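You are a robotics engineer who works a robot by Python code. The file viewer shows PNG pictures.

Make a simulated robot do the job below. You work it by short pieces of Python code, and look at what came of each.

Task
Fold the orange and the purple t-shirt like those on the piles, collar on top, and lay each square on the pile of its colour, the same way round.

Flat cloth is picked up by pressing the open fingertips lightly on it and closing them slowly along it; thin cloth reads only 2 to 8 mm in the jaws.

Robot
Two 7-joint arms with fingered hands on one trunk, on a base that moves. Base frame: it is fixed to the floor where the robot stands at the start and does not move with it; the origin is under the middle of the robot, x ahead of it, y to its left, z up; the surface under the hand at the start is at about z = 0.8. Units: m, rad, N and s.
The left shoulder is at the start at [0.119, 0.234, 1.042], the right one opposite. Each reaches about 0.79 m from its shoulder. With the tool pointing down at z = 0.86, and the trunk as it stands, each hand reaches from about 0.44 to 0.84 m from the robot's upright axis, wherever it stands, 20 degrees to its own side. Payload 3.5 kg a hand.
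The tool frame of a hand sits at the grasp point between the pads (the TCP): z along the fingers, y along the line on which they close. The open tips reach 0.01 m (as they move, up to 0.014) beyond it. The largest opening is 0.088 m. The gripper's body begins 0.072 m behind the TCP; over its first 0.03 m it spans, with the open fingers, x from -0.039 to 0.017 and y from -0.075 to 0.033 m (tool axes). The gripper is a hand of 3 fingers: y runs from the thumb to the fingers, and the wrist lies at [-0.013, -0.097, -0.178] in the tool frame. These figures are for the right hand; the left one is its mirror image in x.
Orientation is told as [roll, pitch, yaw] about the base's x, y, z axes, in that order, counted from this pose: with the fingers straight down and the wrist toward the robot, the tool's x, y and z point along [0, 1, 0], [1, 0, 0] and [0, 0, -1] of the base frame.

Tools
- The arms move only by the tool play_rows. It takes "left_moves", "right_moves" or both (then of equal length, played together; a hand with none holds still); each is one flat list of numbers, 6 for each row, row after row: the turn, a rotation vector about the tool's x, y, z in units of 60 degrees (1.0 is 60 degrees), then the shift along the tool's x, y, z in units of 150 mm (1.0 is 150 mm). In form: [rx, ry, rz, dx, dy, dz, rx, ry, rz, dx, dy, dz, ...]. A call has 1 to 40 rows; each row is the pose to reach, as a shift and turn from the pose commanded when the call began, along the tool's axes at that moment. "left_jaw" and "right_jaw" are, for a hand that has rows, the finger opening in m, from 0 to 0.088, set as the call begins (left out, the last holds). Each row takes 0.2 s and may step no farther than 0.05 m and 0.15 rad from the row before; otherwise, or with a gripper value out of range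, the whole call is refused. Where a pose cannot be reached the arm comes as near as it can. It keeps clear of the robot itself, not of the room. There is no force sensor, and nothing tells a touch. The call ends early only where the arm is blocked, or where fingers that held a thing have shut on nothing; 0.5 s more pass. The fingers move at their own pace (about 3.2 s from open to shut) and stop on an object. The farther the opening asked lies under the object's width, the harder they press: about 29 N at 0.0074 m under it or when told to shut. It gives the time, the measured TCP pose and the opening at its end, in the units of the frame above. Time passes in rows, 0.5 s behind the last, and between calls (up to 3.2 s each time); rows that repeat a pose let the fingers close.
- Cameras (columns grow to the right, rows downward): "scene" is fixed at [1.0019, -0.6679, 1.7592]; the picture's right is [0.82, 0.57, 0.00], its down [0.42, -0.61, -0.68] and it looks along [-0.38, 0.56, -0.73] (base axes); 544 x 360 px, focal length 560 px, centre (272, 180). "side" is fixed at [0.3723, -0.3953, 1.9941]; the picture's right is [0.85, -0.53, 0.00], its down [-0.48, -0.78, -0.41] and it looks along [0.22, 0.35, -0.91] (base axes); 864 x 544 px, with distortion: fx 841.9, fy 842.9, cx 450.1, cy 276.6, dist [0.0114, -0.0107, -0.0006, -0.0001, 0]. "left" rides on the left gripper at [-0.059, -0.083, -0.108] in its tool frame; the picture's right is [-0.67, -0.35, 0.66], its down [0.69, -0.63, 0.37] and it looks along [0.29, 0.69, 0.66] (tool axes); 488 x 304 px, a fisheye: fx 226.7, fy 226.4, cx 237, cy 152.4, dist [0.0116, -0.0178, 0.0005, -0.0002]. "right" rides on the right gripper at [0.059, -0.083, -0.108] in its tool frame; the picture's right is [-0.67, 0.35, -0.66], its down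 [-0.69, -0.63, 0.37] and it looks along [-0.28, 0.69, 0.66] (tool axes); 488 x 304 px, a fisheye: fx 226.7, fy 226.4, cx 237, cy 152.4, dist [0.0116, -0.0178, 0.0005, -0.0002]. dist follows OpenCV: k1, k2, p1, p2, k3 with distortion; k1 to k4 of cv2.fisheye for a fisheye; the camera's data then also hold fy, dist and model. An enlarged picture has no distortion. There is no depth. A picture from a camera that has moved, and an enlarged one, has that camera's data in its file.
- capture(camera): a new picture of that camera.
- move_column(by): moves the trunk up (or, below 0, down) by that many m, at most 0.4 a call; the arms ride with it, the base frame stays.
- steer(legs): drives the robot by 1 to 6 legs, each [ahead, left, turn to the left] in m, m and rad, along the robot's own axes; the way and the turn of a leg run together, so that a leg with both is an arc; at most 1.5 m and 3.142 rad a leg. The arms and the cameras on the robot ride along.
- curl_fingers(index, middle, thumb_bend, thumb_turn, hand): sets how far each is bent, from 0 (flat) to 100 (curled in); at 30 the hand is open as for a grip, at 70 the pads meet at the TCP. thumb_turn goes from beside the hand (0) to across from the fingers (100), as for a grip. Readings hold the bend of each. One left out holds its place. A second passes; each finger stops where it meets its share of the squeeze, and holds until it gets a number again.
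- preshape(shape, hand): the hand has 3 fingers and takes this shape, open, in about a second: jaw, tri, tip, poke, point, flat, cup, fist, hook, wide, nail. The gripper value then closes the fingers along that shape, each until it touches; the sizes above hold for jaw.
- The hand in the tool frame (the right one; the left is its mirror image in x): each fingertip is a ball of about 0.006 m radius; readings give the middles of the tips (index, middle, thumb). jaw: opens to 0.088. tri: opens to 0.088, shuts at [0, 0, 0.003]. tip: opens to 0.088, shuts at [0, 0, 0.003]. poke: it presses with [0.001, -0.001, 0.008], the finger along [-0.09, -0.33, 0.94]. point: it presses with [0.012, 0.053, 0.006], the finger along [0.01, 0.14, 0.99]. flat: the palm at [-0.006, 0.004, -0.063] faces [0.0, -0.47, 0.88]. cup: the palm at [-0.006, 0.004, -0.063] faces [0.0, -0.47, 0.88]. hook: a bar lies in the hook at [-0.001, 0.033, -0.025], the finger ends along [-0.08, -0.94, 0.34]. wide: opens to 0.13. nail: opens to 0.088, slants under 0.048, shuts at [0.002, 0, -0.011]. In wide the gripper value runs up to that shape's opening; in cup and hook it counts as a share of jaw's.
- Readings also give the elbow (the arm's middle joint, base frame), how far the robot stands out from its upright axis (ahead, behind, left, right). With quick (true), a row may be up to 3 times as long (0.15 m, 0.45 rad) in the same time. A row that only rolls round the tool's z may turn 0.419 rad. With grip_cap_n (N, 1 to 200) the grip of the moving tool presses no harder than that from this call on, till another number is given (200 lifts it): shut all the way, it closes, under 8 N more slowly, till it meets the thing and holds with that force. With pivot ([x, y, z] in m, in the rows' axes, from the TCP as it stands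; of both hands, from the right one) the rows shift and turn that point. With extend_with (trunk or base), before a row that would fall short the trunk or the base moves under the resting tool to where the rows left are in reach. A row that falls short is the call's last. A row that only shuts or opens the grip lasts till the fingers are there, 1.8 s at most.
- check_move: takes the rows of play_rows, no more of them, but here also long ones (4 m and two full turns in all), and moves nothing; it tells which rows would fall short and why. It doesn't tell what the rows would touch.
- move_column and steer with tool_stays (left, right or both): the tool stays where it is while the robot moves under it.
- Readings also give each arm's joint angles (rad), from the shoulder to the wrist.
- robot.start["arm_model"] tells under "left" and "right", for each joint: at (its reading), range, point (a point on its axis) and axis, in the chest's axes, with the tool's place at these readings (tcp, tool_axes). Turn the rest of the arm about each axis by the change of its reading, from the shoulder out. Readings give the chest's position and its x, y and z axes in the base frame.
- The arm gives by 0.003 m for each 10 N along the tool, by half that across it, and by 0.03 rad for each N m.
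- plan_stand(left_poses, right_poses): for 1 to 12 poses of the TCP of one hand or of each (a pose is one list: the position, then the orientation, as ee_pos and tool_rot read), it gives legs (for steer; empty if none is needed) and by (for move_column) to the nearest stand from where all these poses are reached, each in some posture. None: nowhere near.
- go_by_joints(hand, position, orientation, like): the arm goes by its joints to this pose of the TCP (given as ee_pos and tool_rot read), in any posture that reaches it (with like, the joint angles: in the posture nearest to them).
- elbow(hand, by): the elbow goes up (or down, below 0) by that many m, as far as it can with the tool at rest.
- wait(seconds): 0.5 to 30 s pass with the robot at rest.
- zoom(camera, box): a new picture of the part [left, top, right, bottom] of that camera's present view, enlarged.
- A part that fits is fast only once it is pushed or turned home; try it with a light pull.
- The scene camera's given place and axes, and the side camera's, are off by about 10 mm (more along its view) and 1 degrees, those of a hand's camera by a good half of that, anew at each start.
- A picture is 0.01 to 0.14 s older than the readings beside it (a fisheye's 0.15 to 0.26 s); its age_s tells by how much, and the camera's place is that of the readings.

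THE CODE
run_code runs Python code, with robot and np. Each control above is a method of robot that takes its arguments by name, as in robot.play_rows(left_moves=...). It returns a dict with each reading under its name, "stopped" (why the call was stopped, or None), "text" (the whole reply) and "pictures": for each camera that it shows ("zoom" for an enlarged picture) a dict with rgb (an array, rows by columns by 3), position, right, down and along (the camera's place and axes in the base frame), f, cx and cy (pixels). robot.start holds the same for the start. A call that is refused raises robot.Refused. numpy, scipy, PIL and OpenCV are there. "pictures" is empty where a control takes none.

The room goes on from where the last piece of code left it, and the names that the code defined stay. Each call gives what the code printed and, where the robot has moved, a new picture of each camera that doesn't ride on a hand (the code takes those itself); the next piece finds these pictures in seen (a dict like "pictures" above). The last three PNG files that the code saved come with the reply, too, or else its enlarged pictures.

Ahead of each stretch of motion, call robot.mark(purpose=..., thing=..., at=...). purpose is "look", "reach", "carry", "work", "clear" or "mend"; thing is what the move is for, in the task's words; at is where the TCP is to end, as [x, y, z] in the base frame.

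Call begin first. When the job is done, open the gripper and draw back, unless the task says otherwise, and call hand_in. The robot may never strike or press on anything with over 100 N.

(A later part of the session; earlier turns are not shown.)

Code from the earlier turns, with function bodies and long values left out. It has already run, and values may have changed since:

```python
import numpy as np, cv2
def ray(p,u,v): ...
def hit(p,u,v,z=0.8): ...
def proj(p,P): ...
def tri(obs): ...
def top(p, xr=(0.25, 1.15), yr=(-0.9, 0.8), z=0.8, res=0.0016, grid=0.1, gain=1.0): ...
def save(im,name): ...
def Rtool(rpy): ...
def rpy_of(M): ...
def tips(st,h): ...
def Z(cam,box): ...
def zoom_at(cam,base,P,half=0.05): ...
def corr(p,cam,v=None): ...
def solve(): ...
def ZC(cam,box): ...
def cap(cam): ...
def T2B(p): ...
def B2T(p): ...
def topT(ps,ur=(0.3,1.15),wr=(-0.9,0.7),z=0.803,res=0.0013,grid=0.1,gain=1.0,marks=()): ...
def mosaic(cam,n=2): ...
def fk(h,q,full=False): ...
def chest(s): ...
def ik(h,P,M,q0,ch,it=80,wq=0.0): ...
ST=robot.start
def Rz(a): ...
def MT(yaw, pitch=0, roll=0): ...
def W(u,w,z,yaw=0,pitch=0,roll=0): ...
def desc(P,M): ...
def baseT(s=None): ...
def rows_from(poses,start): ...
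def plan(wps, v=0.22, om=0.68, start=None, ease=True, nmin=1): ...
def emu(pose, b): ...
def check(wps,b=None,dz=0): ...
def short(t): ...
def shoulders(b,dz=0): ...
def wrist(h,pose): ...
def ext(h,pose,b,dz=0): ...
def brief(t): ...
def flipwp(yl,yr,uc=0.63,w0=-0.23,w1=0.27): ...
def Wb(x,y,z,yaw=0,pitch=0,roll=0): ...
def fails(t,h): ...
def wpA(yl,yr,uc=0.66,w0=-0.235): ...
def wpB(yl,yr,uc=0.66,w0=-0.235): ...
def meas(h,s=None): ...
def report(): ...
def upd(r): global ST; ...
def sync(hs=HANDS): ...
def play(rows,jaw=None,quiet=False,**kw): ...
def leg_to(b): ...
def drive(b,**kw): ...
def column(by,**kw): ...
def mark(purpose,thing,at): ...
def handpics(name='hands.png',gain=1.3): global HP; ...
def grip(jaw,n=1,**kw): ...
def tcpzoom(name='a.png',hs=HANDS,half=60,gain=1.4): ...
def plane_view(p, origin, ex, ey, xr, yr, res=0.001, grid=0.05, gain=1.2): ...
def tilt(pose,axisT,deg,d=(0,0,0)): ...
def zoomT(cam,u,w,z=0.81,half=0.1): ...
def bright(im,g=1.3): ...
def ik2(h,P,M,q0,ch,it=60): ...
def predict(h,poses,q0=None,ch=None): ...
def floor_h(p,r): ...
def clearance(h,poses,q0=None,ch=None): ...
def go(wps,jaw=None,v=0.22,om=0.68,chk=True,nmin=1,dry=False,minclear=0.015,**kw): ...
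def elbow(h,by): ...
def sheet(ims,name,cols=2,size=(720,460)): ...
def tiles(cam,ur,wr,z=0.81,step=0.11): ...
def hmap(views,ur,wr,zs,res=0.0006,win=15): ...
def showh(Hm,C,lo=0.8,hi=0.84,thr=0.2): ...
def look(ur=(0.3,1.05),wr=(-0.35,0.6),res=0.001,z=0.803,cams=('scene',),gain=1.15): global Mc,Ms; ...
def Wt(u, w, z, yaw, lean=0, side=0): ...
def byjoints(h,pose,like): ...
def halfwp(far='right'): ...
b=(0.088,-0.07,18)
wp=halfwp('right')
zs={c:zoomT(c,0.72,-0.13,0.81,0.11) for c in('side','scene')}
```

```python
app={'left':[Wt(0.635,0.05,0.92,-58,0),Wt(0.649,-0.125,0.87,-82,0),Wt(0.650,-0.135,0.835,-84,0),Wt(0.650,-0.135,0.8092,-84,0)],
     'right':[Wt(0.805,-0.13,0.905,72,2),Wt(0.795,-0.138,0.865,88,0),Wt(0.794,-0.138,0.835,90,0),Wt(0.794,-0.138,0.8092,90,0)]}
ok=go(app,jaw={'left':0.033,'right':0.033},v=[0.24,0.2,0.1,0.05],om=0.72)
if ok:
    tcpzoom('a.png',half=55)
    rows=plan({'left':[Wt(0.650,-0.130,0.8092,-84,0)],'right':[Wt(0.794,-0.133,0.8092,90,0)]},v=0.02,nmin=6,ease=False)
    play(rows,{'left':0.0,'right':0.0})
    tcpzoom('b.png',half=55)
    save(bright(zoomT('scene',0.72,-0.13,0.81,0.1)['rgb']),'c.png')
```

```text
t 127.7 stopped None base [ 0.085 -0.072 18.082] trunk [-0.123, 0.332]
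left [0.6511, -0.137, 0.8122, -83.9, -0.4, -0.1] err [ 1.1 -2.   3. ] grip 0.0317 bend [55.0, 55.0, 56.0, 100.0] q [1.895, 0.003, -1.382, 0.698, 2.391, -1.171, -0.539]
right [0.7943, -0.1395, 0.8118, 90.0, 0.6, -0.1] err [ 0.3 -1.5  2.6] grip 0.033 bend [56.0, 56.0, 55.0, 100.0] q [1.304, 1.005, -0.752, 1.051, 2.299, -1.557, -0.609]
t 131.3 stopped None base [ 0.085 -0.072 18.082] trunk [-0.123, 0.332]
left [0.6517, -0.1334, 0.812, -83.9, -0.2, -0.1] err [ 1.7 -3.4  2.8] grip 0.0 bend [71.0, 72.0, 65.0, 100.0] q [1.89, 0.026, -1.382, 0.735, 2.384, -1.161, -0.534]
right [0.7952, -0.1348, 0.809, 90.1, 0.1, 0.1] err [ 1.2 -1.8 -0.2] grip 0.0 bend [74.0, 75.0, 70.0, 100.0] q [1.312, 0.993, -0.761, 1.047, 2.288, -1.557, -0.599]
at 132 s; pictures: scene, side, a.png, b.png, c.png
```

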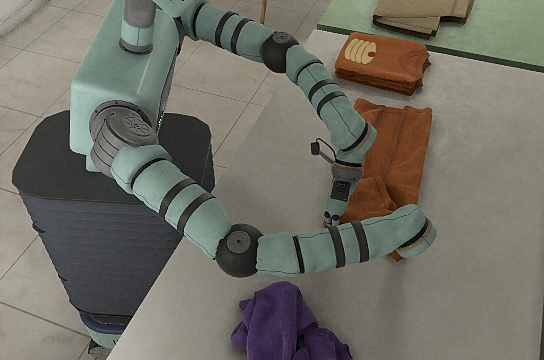

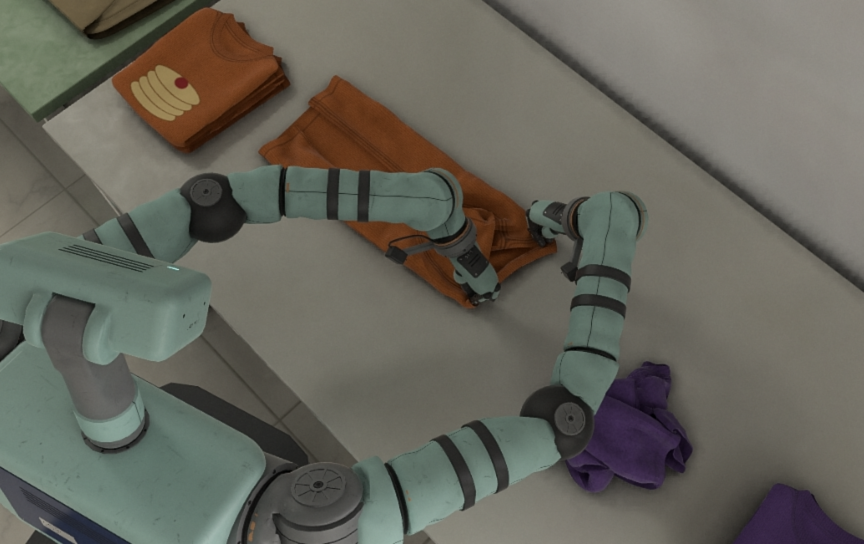

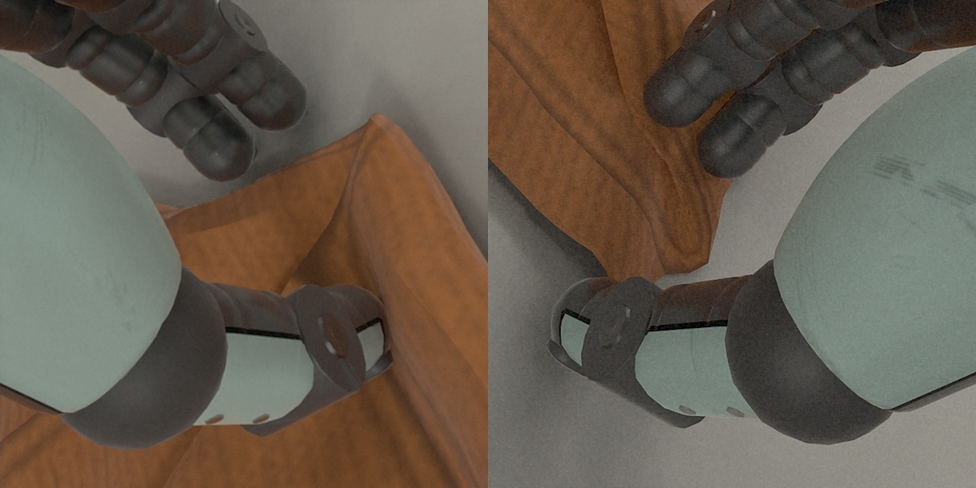

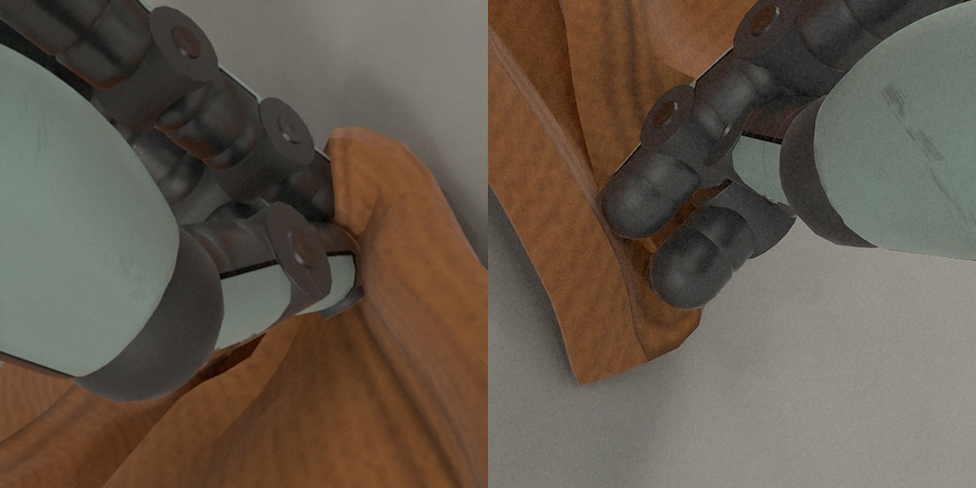

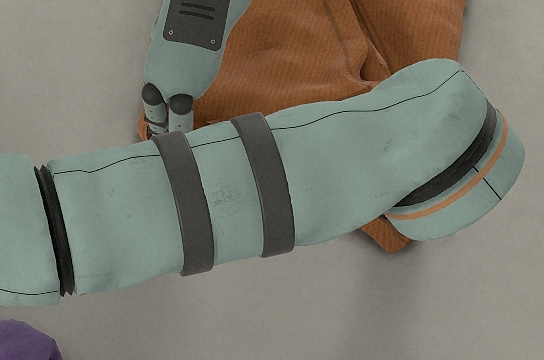

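```python
print(ST['right_fingertips'])
mark('mend','orange t-shirt',[0.794,-0.135,0.83])
ok=go({'right':[Wt(0.794,-0.134,0.835,90,0)]},jaw={'right':0.042},v=0.05,nmin=6)
print(ST['right_fingertips'])
tcpzoom('a.png',half=80,hs=('right',))
zs={c:zoomT(c,0.78,-0.13,0.81,0.05) for c in('side','scene','right')}
save(np.vstack([np.hstack([topT(zs[c],(0.72,0.84),(-0.19,-0.06),z=z,res=0.0003,grid=0.02,gain=1.3) for c in zs]) for z in(0.806,0.82)]),'b.png')
```

```text
[[0.0044, -0.0038, 0.0007], [-0.0074, -0.0073, -0.0008], [-0.0016, 0.0154, -0.0041]]
t 134.8 stopped None base [ 0.085 -0.072 18.082] trunk [-0.123, 0.332]
left [0.6519, -0.1329, 0.8119, -83.9, -0.2, -0.1] err [ 1.9 -2.9  2.7] grip 0.0 bend [71.0, 73.0, 65.0, 100.0] q [1.89, 0.028, -1.382, 0.735, 2.384, -1.161, -0.532]
right [0.7953, -0.1351, 0.8337, 90.2, 0.1, 0.1] err [ 1.3 -1.1 -1.3] grip 0.0294 bend [53.0, 61.0, 46.0, 100.0] q [1.347, 1.016, -0.756, 1.063, 2.316, -1.6, -0.552]
[[0.0102, 0.019, 0.0076], [-0.0123, 0.0172, 0.0016], [-0.0038, -0.0188, -0.0021]]
at 135 s; pictures: scene, side, a.png, b.png
```

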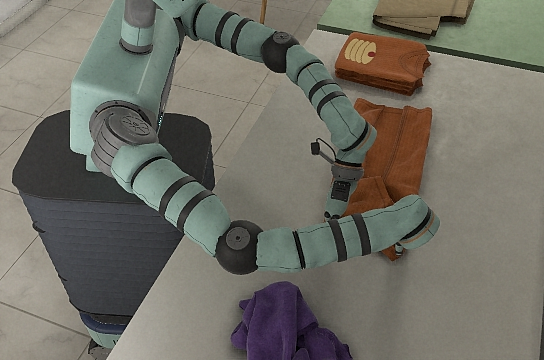

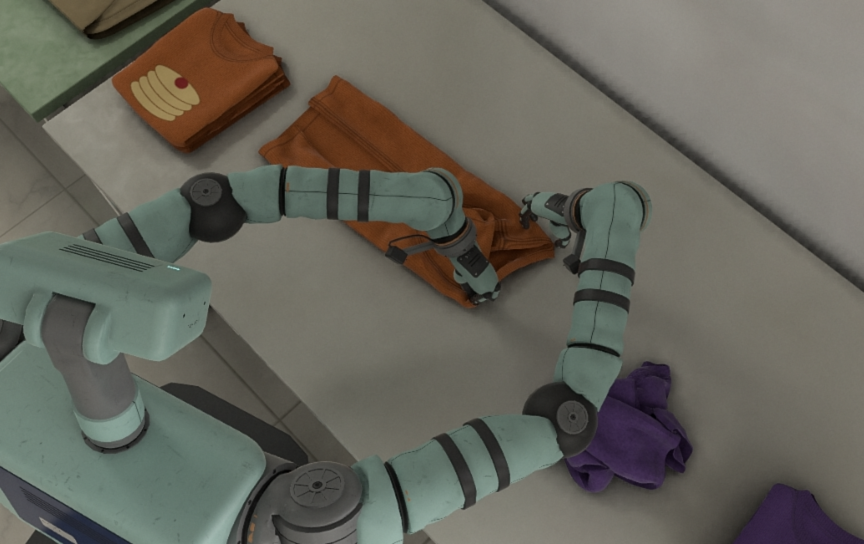

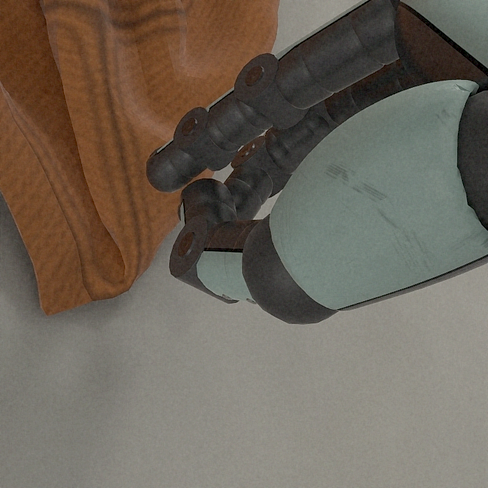

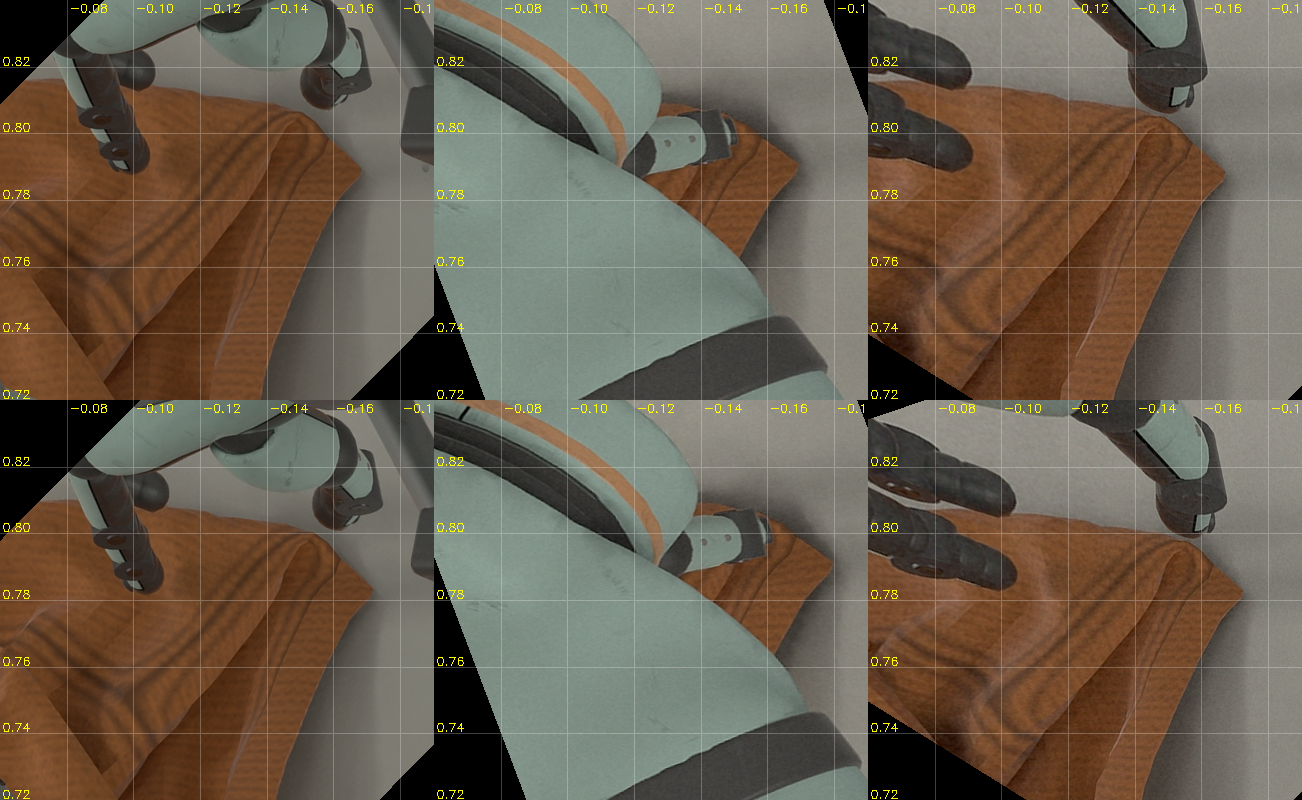

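```python
ok=go({'right':[W(0.786,-0.136,0.828,90,3),W(0.786,-0.136,0.8095,90,3)]},jaw={'right':0.043},v=[0.05,0.04])
print(ST['right_fingertips'])
tcpzoom('a.png',half=60,hs=('right',))
grip({'right':0.0})
print(ST['right_fingertips'])
tcpzoom('b.png',half=60)
```

```text
t 137.0 stopped None base [ 0.085 -0.072 18.082] trunk [-0.123, 0.332]
left [0.6515, -0.1328, 0.8119, -83.9, -0.2, -0.0] err [ 1.5 -2.8  2.7] grip 0.0 bend [71.0, 73.0, 65.0, 100.0] q [1.888, 0.024, -1.382, 0.73, 2.386, -1.162, -0.536]
right [0.7871, -0.1361, 0.8118, 90.1, 3.0, -0.3] err [ 1.1 -0.1  2.3] grip 0.0435 bend [50.0, 51.0, 50.0, 100.0] q [1.258, 1.023, -0.716, 1.114, 2.304, -1.522, -0.611]
[[0.0047, 0.0286, 0.003], [-0.0091, 0.0284, 0.003], [-0.0003, -0.0277, 0.0021]]
t 139.9 stopped None base [ 0.085 -0.072 18.082] trunk [-0.123, 0.332]
left [0.6511, -0.1327, 0.812, -83.9, -0.2, -0.0] err [ 1.1 -2.7  2.8] grip 0.0 bend [71.0, 73.0, 65.0, 100.0] q [1.888, 0.023, -1.381, 0.726, 2.386, -1.164, -0.538]
right [0.7866, -0.1358, 0.8131, 90.1, 3.4, 0.0] err [0.6 0.2 3.6] grip 0.0 bend [70.0, 70.0, 70.0, 100.0] q [1.26, 1.021, -0.712, 1.107, 2.314, -1.527, -0.613]
[[0.0054, 0.0045, 0.0026], [-0.0095, 0.0048, 0.0042], [0.0016, -0.0086, 0.0029]]
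at 140 s; pictures: scene, side, a.png, b.png
```

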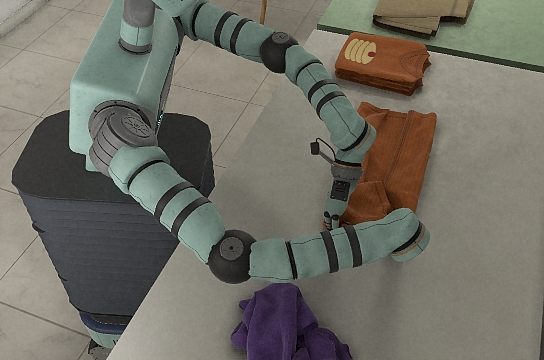

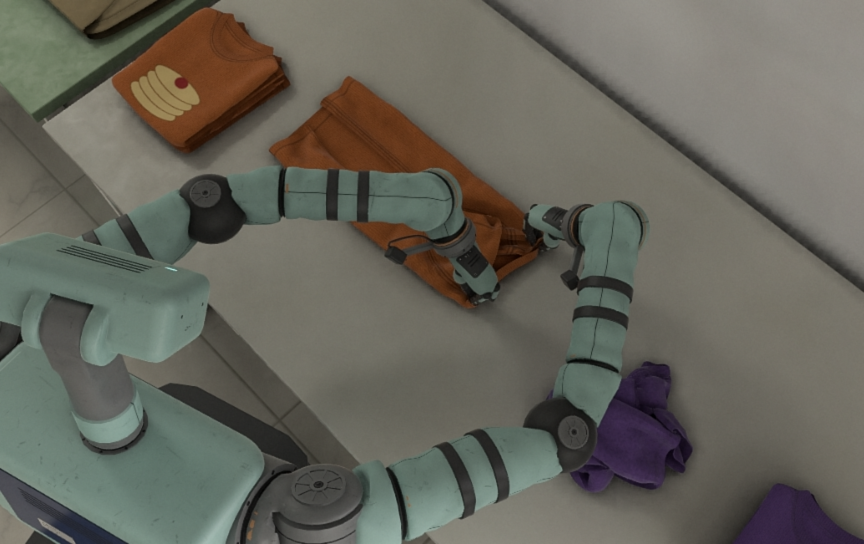

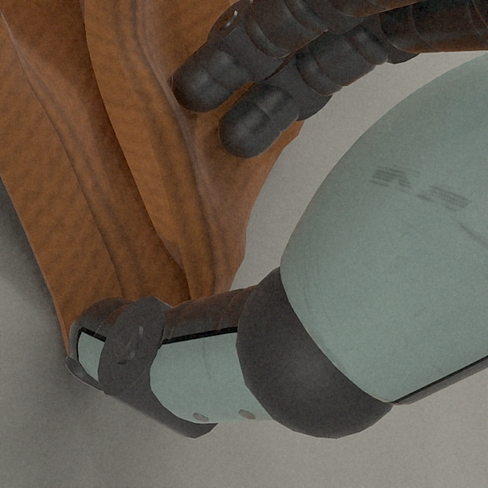

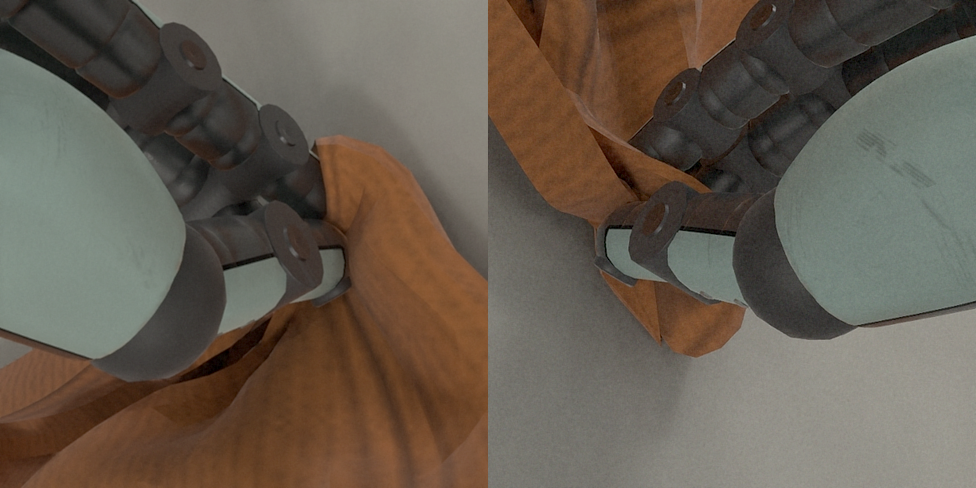

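```python
mark('work','orange t-shirt',[0.765,0.28,0.838])
wp={'left':[Wt(0.649,-0.125,0.84,-84,0,-1),Wt(0.647,-0.095,0.878,-84,0,-5),Wt(0.644,-0.045,0.897,-84,2,-10)],
    'right':[Wt(0.786,-0.127,0.84,90,0,1),Wt(0.785,-0.095,0.878,90,2,-4),Wt(0.783,-0.042,0.897,90,4,-10)]}
ok=go(wp,v=0.12)
look((0.45,0.90),(-0.25,0.40),0.0007,cams=('scene','side'),z=0.81)
handpics()
```

```text
t 143.0 stopped None base [ 0.085 -0.072 18.082] trunk [-0.123, 0.332]
left [0.6454, -0.0455, 0.8958, -83.8, 9.7, 1.0] err [ 1.4 -0.5 -1.2] grip 0.0 bend [72.0, 72.0, 67.0, 100.0] q [1.873, 0.459, -1.295, 1.196, 2.463, -1.103, -0.531]
right [0.7853, -0.0428, 0.8957, 89.8, -9.8, -3.8] err [ 2.3 -0.8 -1.3] grip 0.0 bend [70.0, 71.0, 70.0, 100.0] q [1.634, 0.88, -0.93, 1.082, 2.182, -1.669, -0.248]
at 143 s; pictures: scene, side, t_side.png, t_scene.png, hands.png
```

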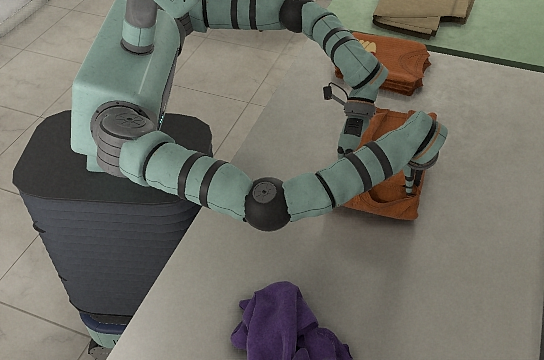

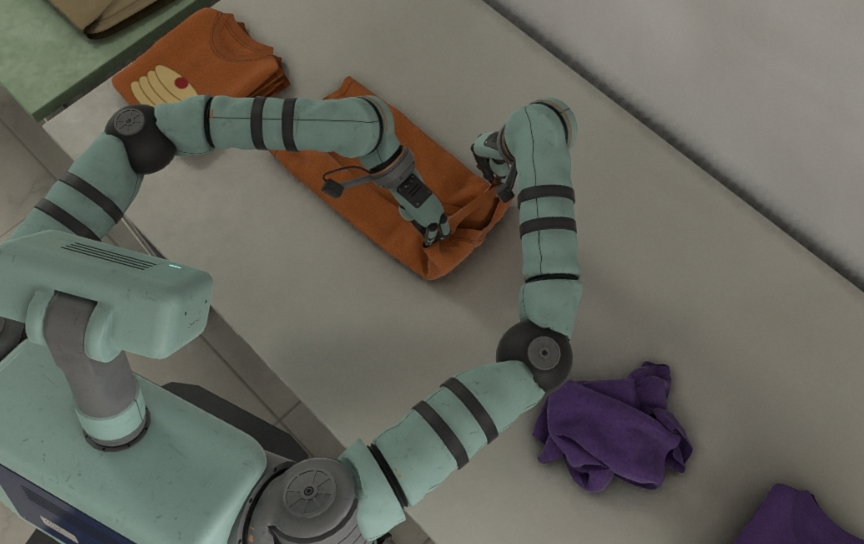

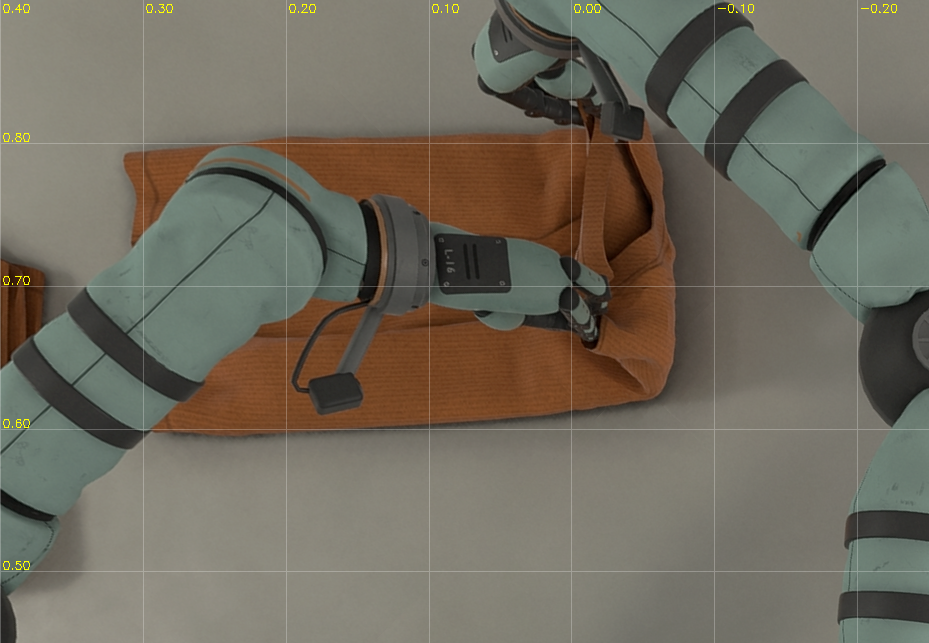

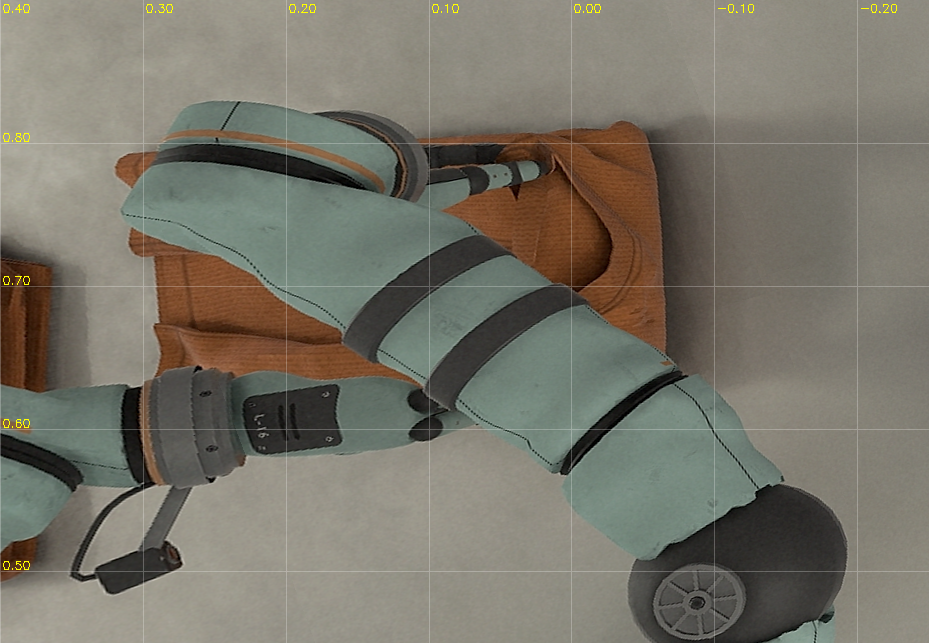

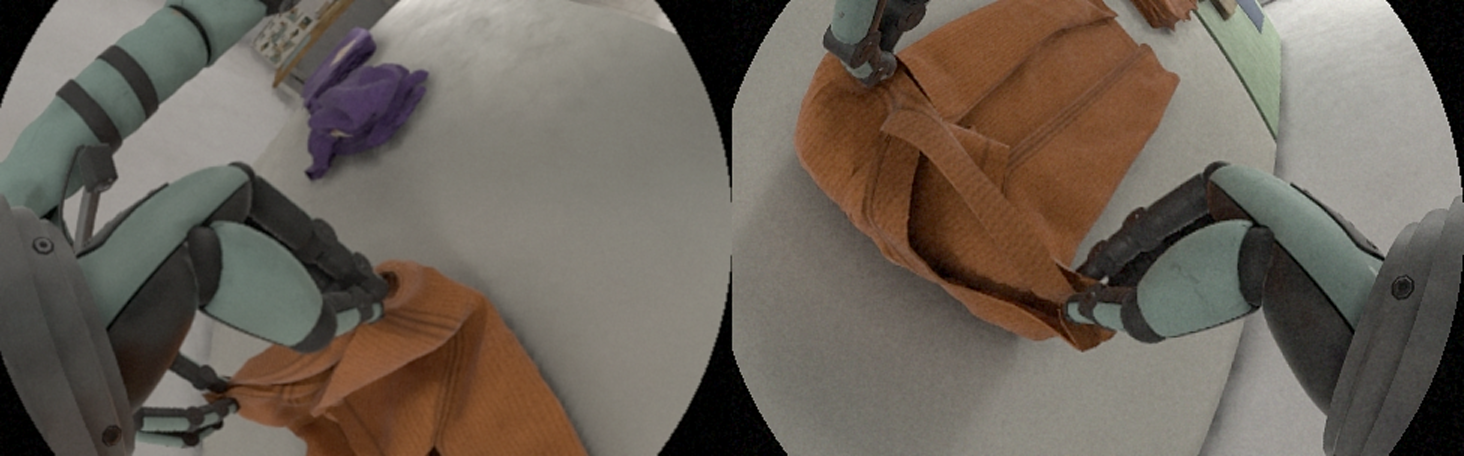

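```python
drive((0.074,0.165,18))
look((0.45,0.90),(-0.15,0.50),0.0007,cams=('scene','side'),z=0.81)
handpics()
```

```text
t 145.4 stopped None base [ 0.073  0.164 17.796] trunk [-0.122, 0.333]
left [0.636, 0.1932, 0.8959, -83.8, 10.1, 1.1] err [0. 0. 0.] grip 0.0 bend [72.0, 72.0, 67.0, 100.0] q [1.869, 0.461, -1.292, 1.201, 2.461, -1.1, -0.536]
right [0.7755, 0.1957, 0.8959, 89.9, -9.9, -3.8] err [0. 0. 0.] grip 0.0 bend [70.0, 71.0, 70.0, 100.0] q [1.634, 0.88, -0.93, 1.086, 2.182, -1.669, -0.246]
at 145 s; pictures: scene, side, t_side.png, t_scene.png, hands.png
```

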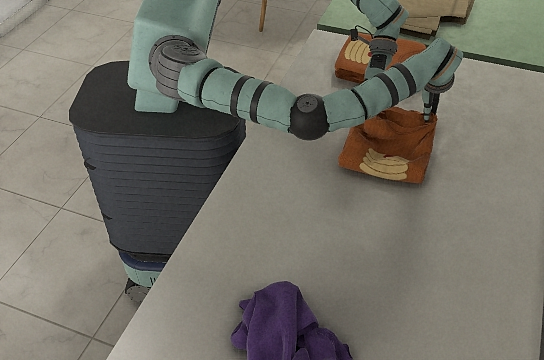

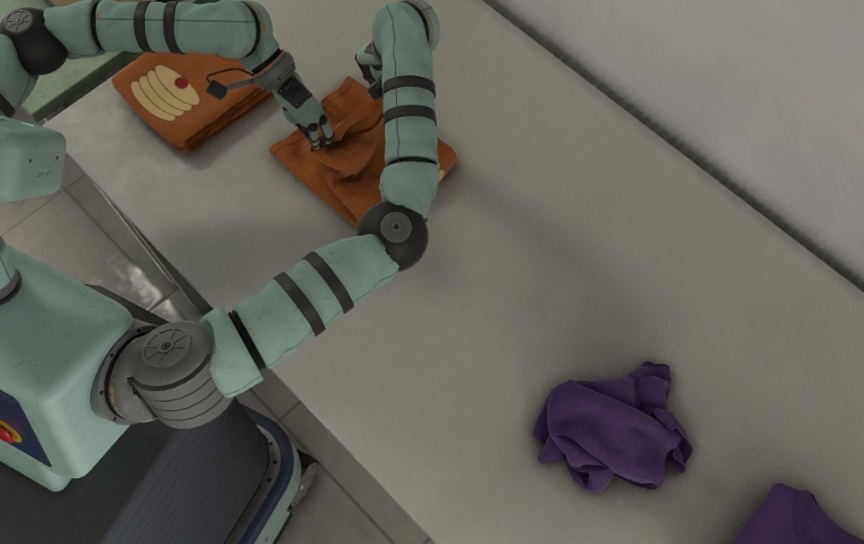

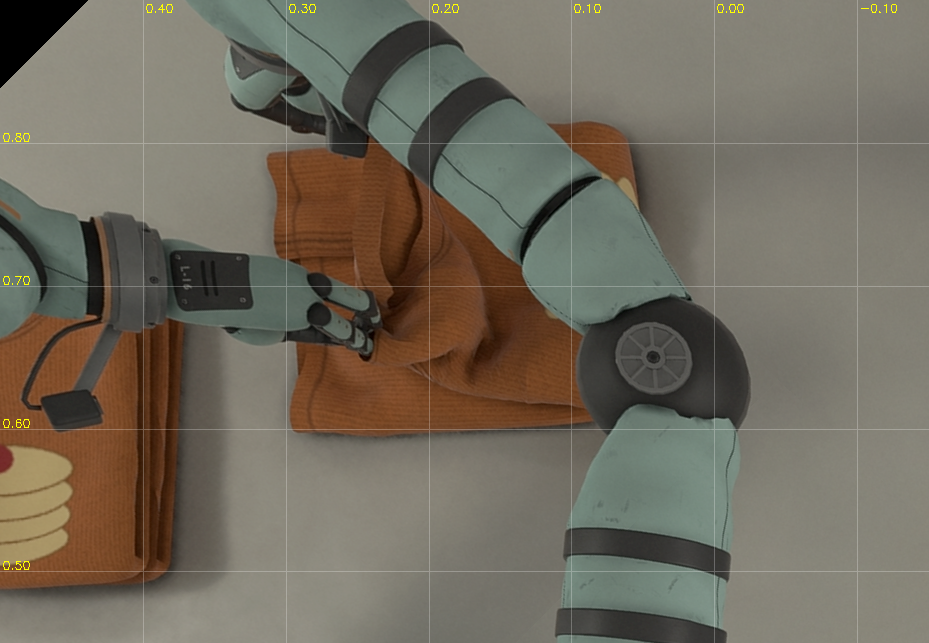

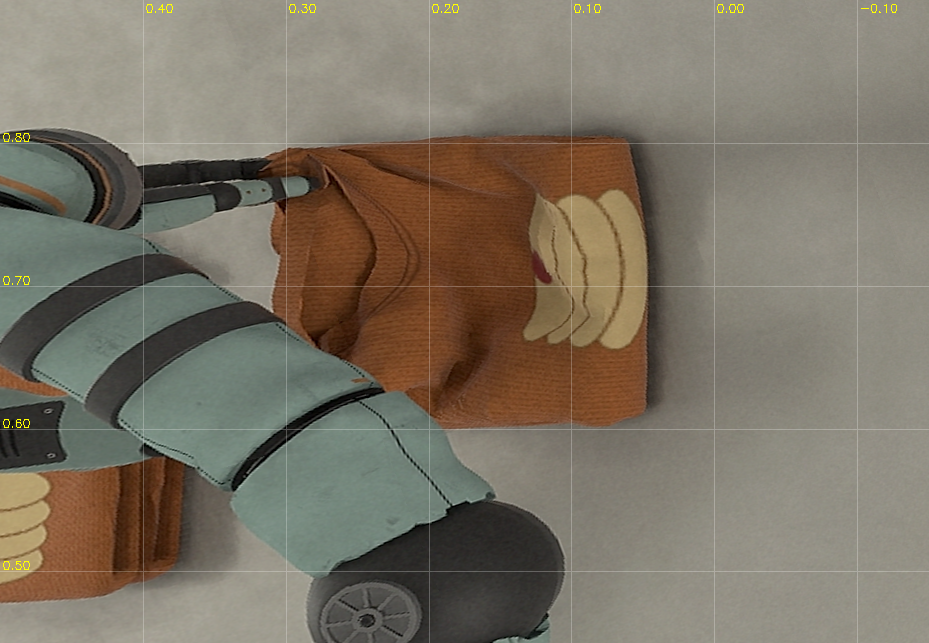

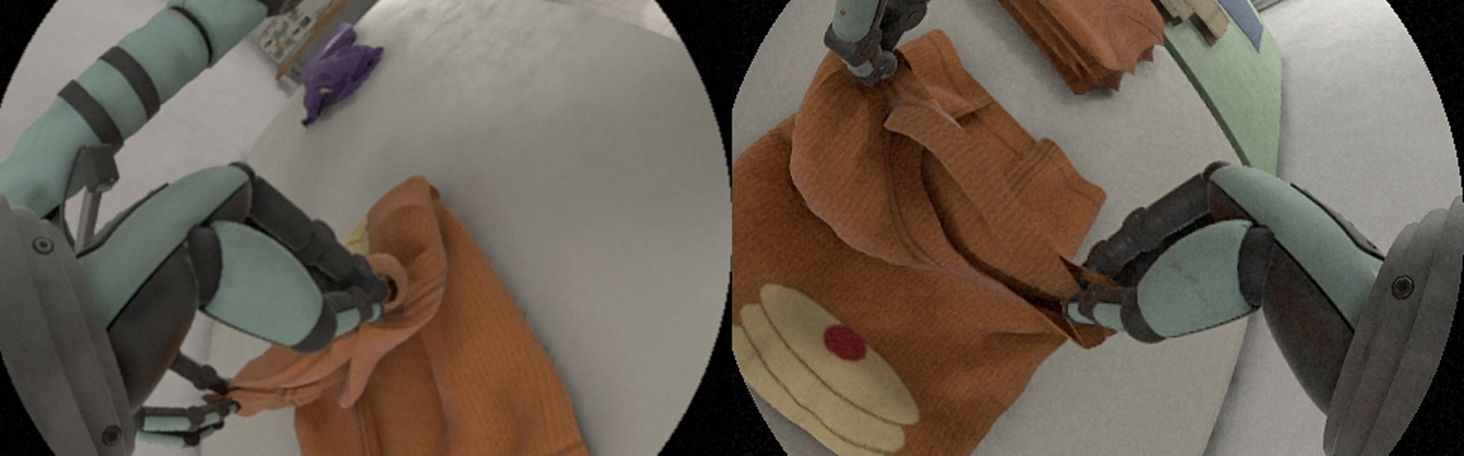

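```python
wp={'left':[Wt(0.627,0.235,0.875,-84,2,-22),Wt(0.619,0.268,0.845,-84,2,-34)],
    'right':[Wt(0.772,0.24,0.875,90,7,-22),Wt(0.769,0.272,0.845,90,9,-34)]}
ok=go(wp,v=0.08,om=0.45)
look((0.45,0.90),(-0.05,0.50),0.0006,cams=('scene','side'),z=0.825)
handpics()
```

```text
t 147.9 stopped None base [ 0.073  0.164 17.796] trunk [-0.122, 0.333]
left [0.619, 0.2667, 0.8455, -82.7, 33.9, -2.0] err [-0.  -1.3  0.5] grip 0.0 bend [72.0, 72.0, 67.0, 100.0] q [1.353, 0.572, -0.881, 1.3, 2.536, -1.171, -0.857]
right [0.7701, 0.2729, 0.8447, 89.8, -33.7, -9.2] err [ 1.1  0.9 -0.3] grip 0.0 bend [71.0, 71.0, 70.0, 100.0] q [1.817, 0.421, -1.159, 0.62, 1.96, -1.798, -0.215]
at 151 s; pictures: scene, side, t_side.png, t_scene.png, hands.png
```

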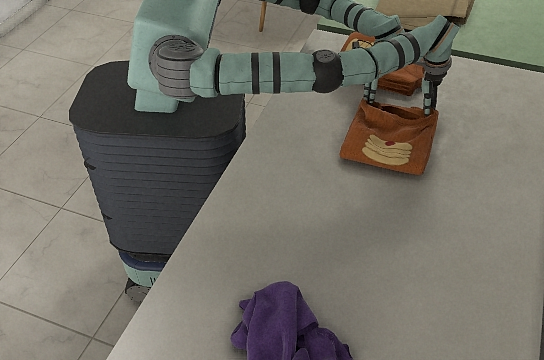

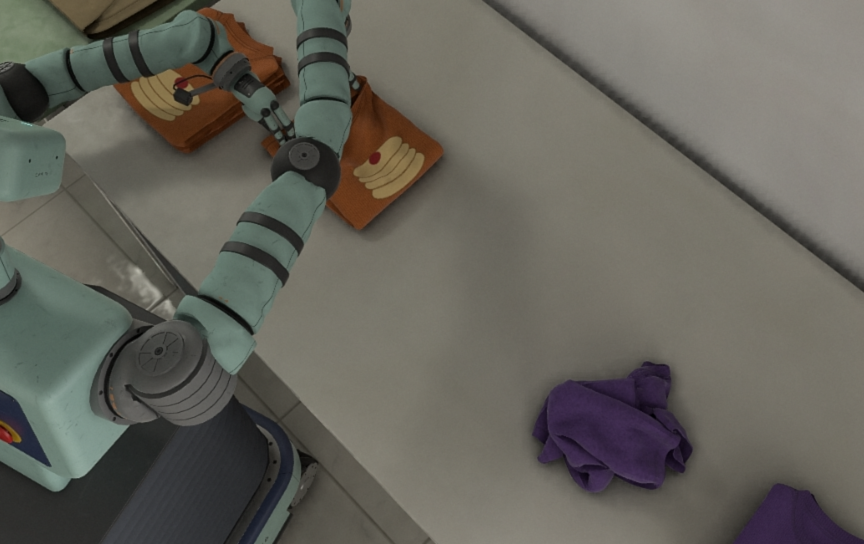

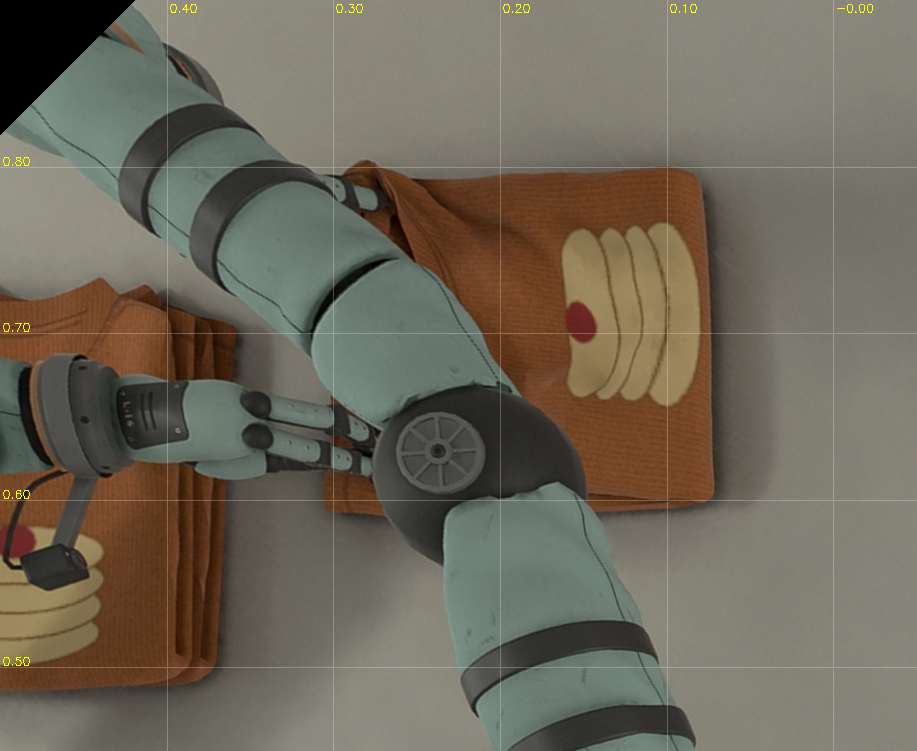

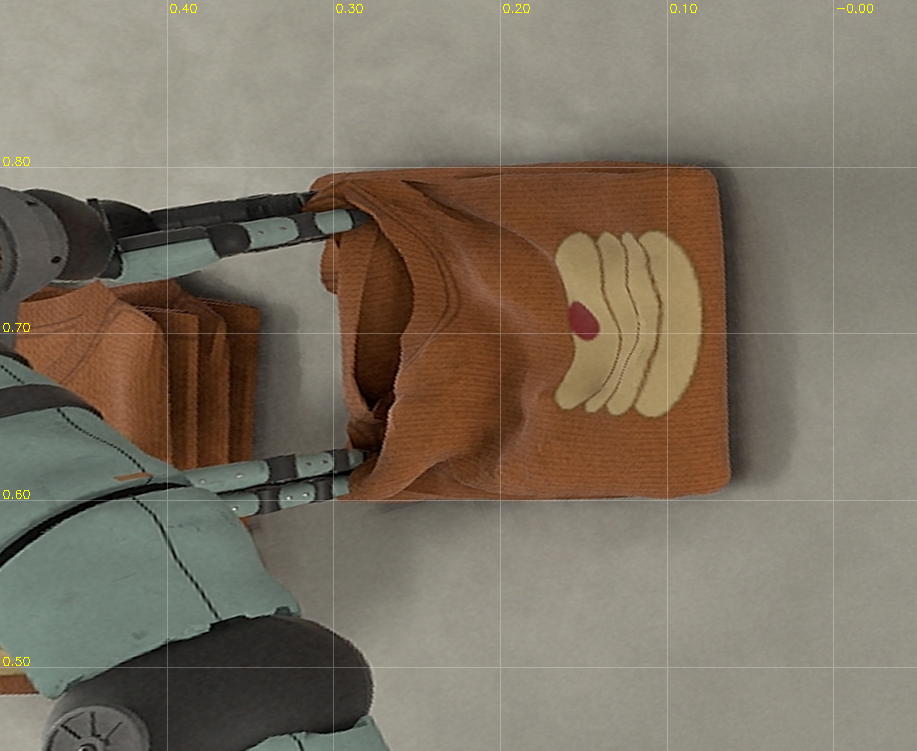

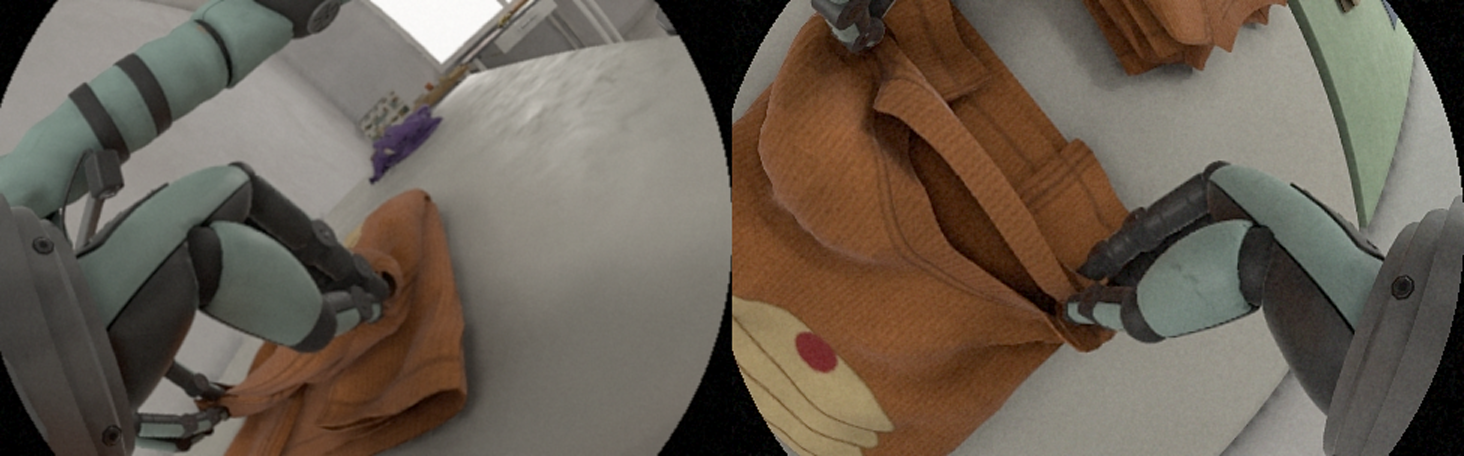

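```python
wp={'left':[Wt(0.617,0.276,0.838,-84,2,-35)],'right':[Wt(0.769,0.280,0.838,90,9,-35)]}
ok=go(wp,v=0.04,minclear=0.008)
mark('clear','orange t-shirt',[0.77,0.31,0.92])
grip({'left':0.028,'right':0.028})
wp={'left':[Wt(0.617,0.302,0.858,-84,2,-34),Wt(0.60,0.33,0.93,-60,2,-12)],'right':[Wt(0.769,0.306,0.858,90,9,-33),Wt(0.80,0.26,0.94,90,14,-10)]}
ok=go(wp,v=[0.07,0.18],minclear=0.008)
look((0.45,0.90),(-0.05,0.60),0.0007,cams=('scene','side'),z=0.825)
handpics()
```

```text
t 155.5 stopped None base [ 0.073  0.164 17.796] trunk [-0.122, 0.333]
left [0.6169, 0.2741, 0.8383, -82.6, 35.0, -2.3] err [-0.1 -1.9  0.3] grip 0.0 bend [72.0, 72.0, 67.0, 100.0] q [1.295, 0.552, -0.808, 1.292, 2.506, -1.227, -0.846]
right [0.7706, 0.2817, 0.8375, 90.0, -34.9, -8.8] err [ 1.6  1.7 -0.5] grip 0.0 bend [71.0, 71.0, 70.0, 100.0] q [1.84, 0.325, -1.162, 0.449, 1.944, -1.784, -0.291]
t 157.5 stopped None base [ 0.073  0.164 17.796] trunk [-0.122, 0.333]
left [0.6166, 0.2745, 0.8384, -82.5, 35.1, -2.4] err [-0.4 -1.5  0.4] grip 0.0285 bend [57.0, 57.0, 57.0, 100.0] q [1.295, 0.553, -0.808, 1.292, 2.506, -1.227, -0.846]
right [0.7708, 0.2816, 0.8378, 90.0, -34.9, -8.9] err [ 1.8  1.6 -0.2] grip 0.0205 bend [61.0, 62.0, 63.0, 100.0] q [1.84, 0.325, -1.162, 0.45, 1.944, -1.785, -0.291]
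8 right hand would fall short: row 2, 3 (row 2: the arm is stretched; short by 0.008 m and 0.0 rad; another posture of the arm reaches the last pose; with extend_with the robot looks for a place from which the rows are in reach)
NOT MOVED
at 158 s; pictures: scene, side, t_side.png, t_scene.png, hands.png
```

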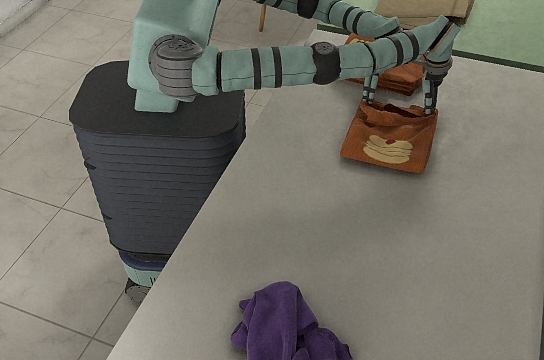

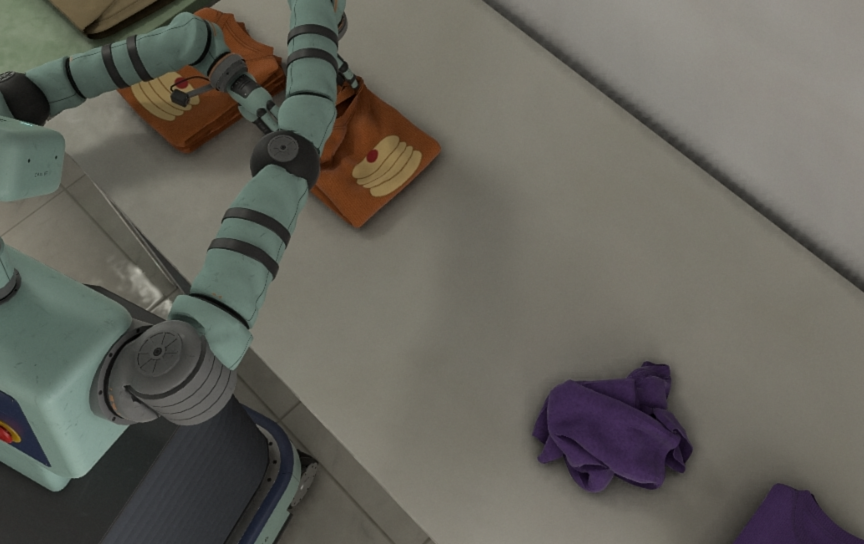

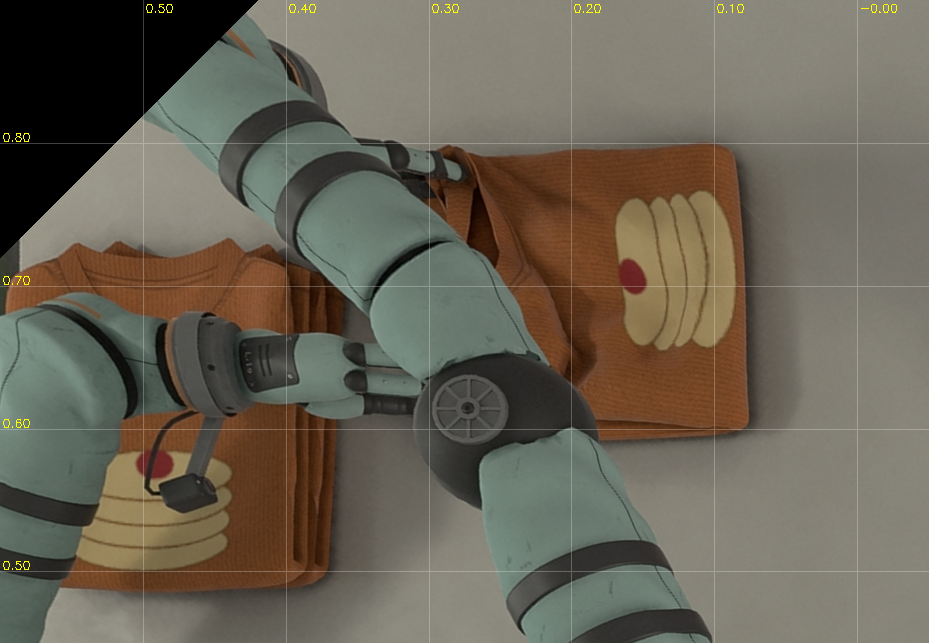

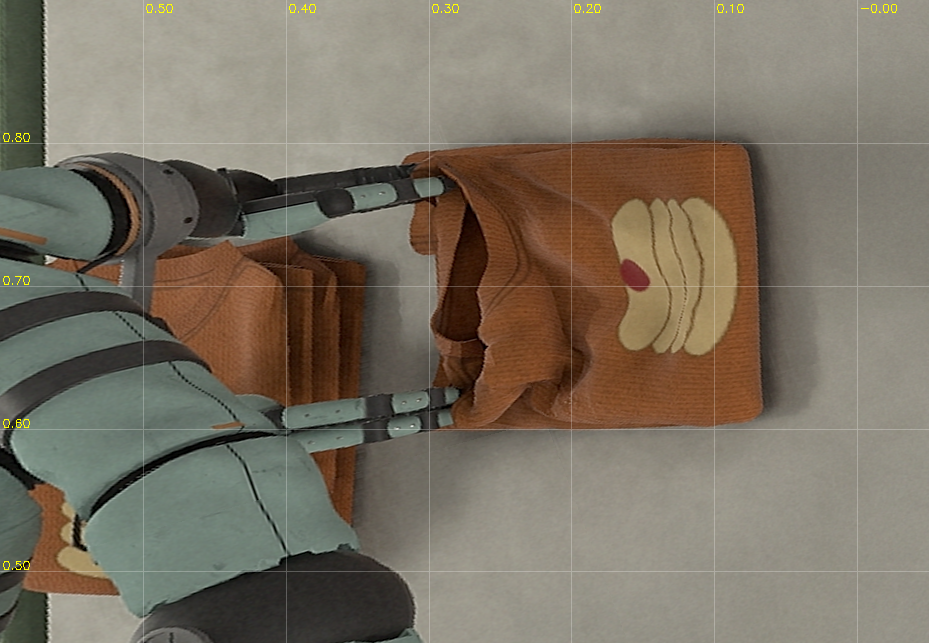

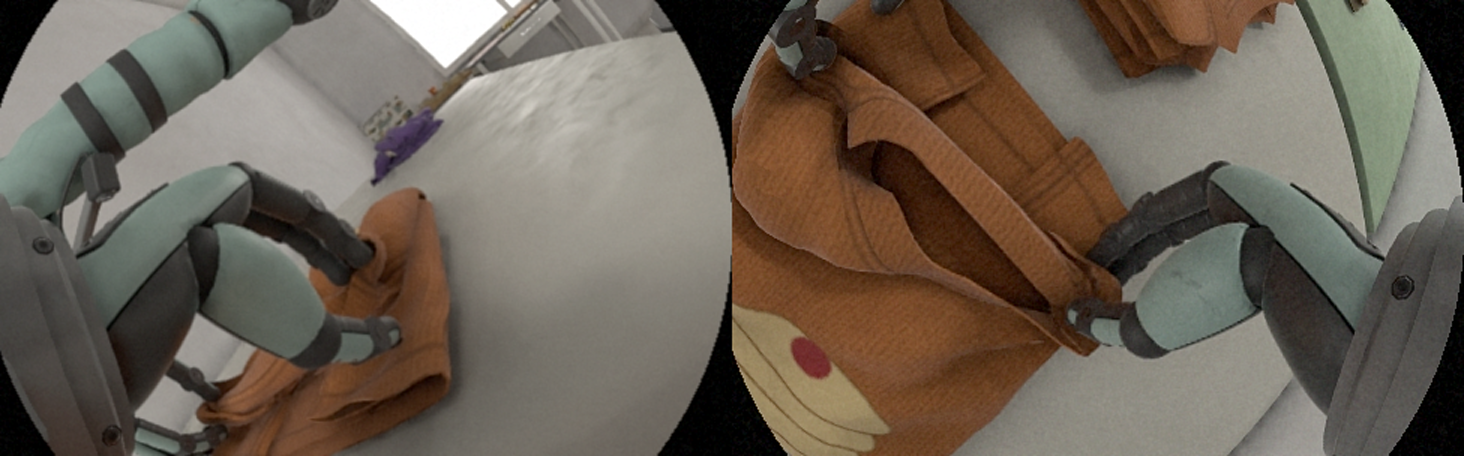

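```python
wp={'left':[Wt(0.617,0.305,0.856,-84,2,-34),Wt(0.60,0.35,0.93,-60,2,-15)],'right':[Wt(0.769,0.305,0.858,90,11,-24),Wt(0.80,0.27,0.95,90,16,0)]}
ok=go(wp,v=[0.07,0.18],minclear=0.008)
look((0.45,0.90),(-0.05,0.60),0.0007,cams=('scene','side'),z=0.825)
handpics()
```

```text
t 159.9 stopped None base [ 0.073  0.164 17.796] trunk [-0.122, 0.333]
left [0.5996, 0.3491, 0.93, -58.9, 14.0, -6.1] err [-0.4 -0.9  0. ] grip 0.0285 bend [57.0, 57.0, 57.0, 100.0] q [1.602, 0.958, -1.011, 1.665, 2.236, -1.08, -0.084]
right [0.7996, 0.2689, 0.9503, 89.9, -0.2, -16.2] err [-0.4 -1.1  0.3] grip 0.0285 bend [57.0, 58.0, 57.0, 100.0] q [1.721, 0.791, -0.904, 1.044, 2.009, -1.421, -0.36]
at 160 s; pictures: scene, side, t_side.png, t_scene.png, hands.png
```

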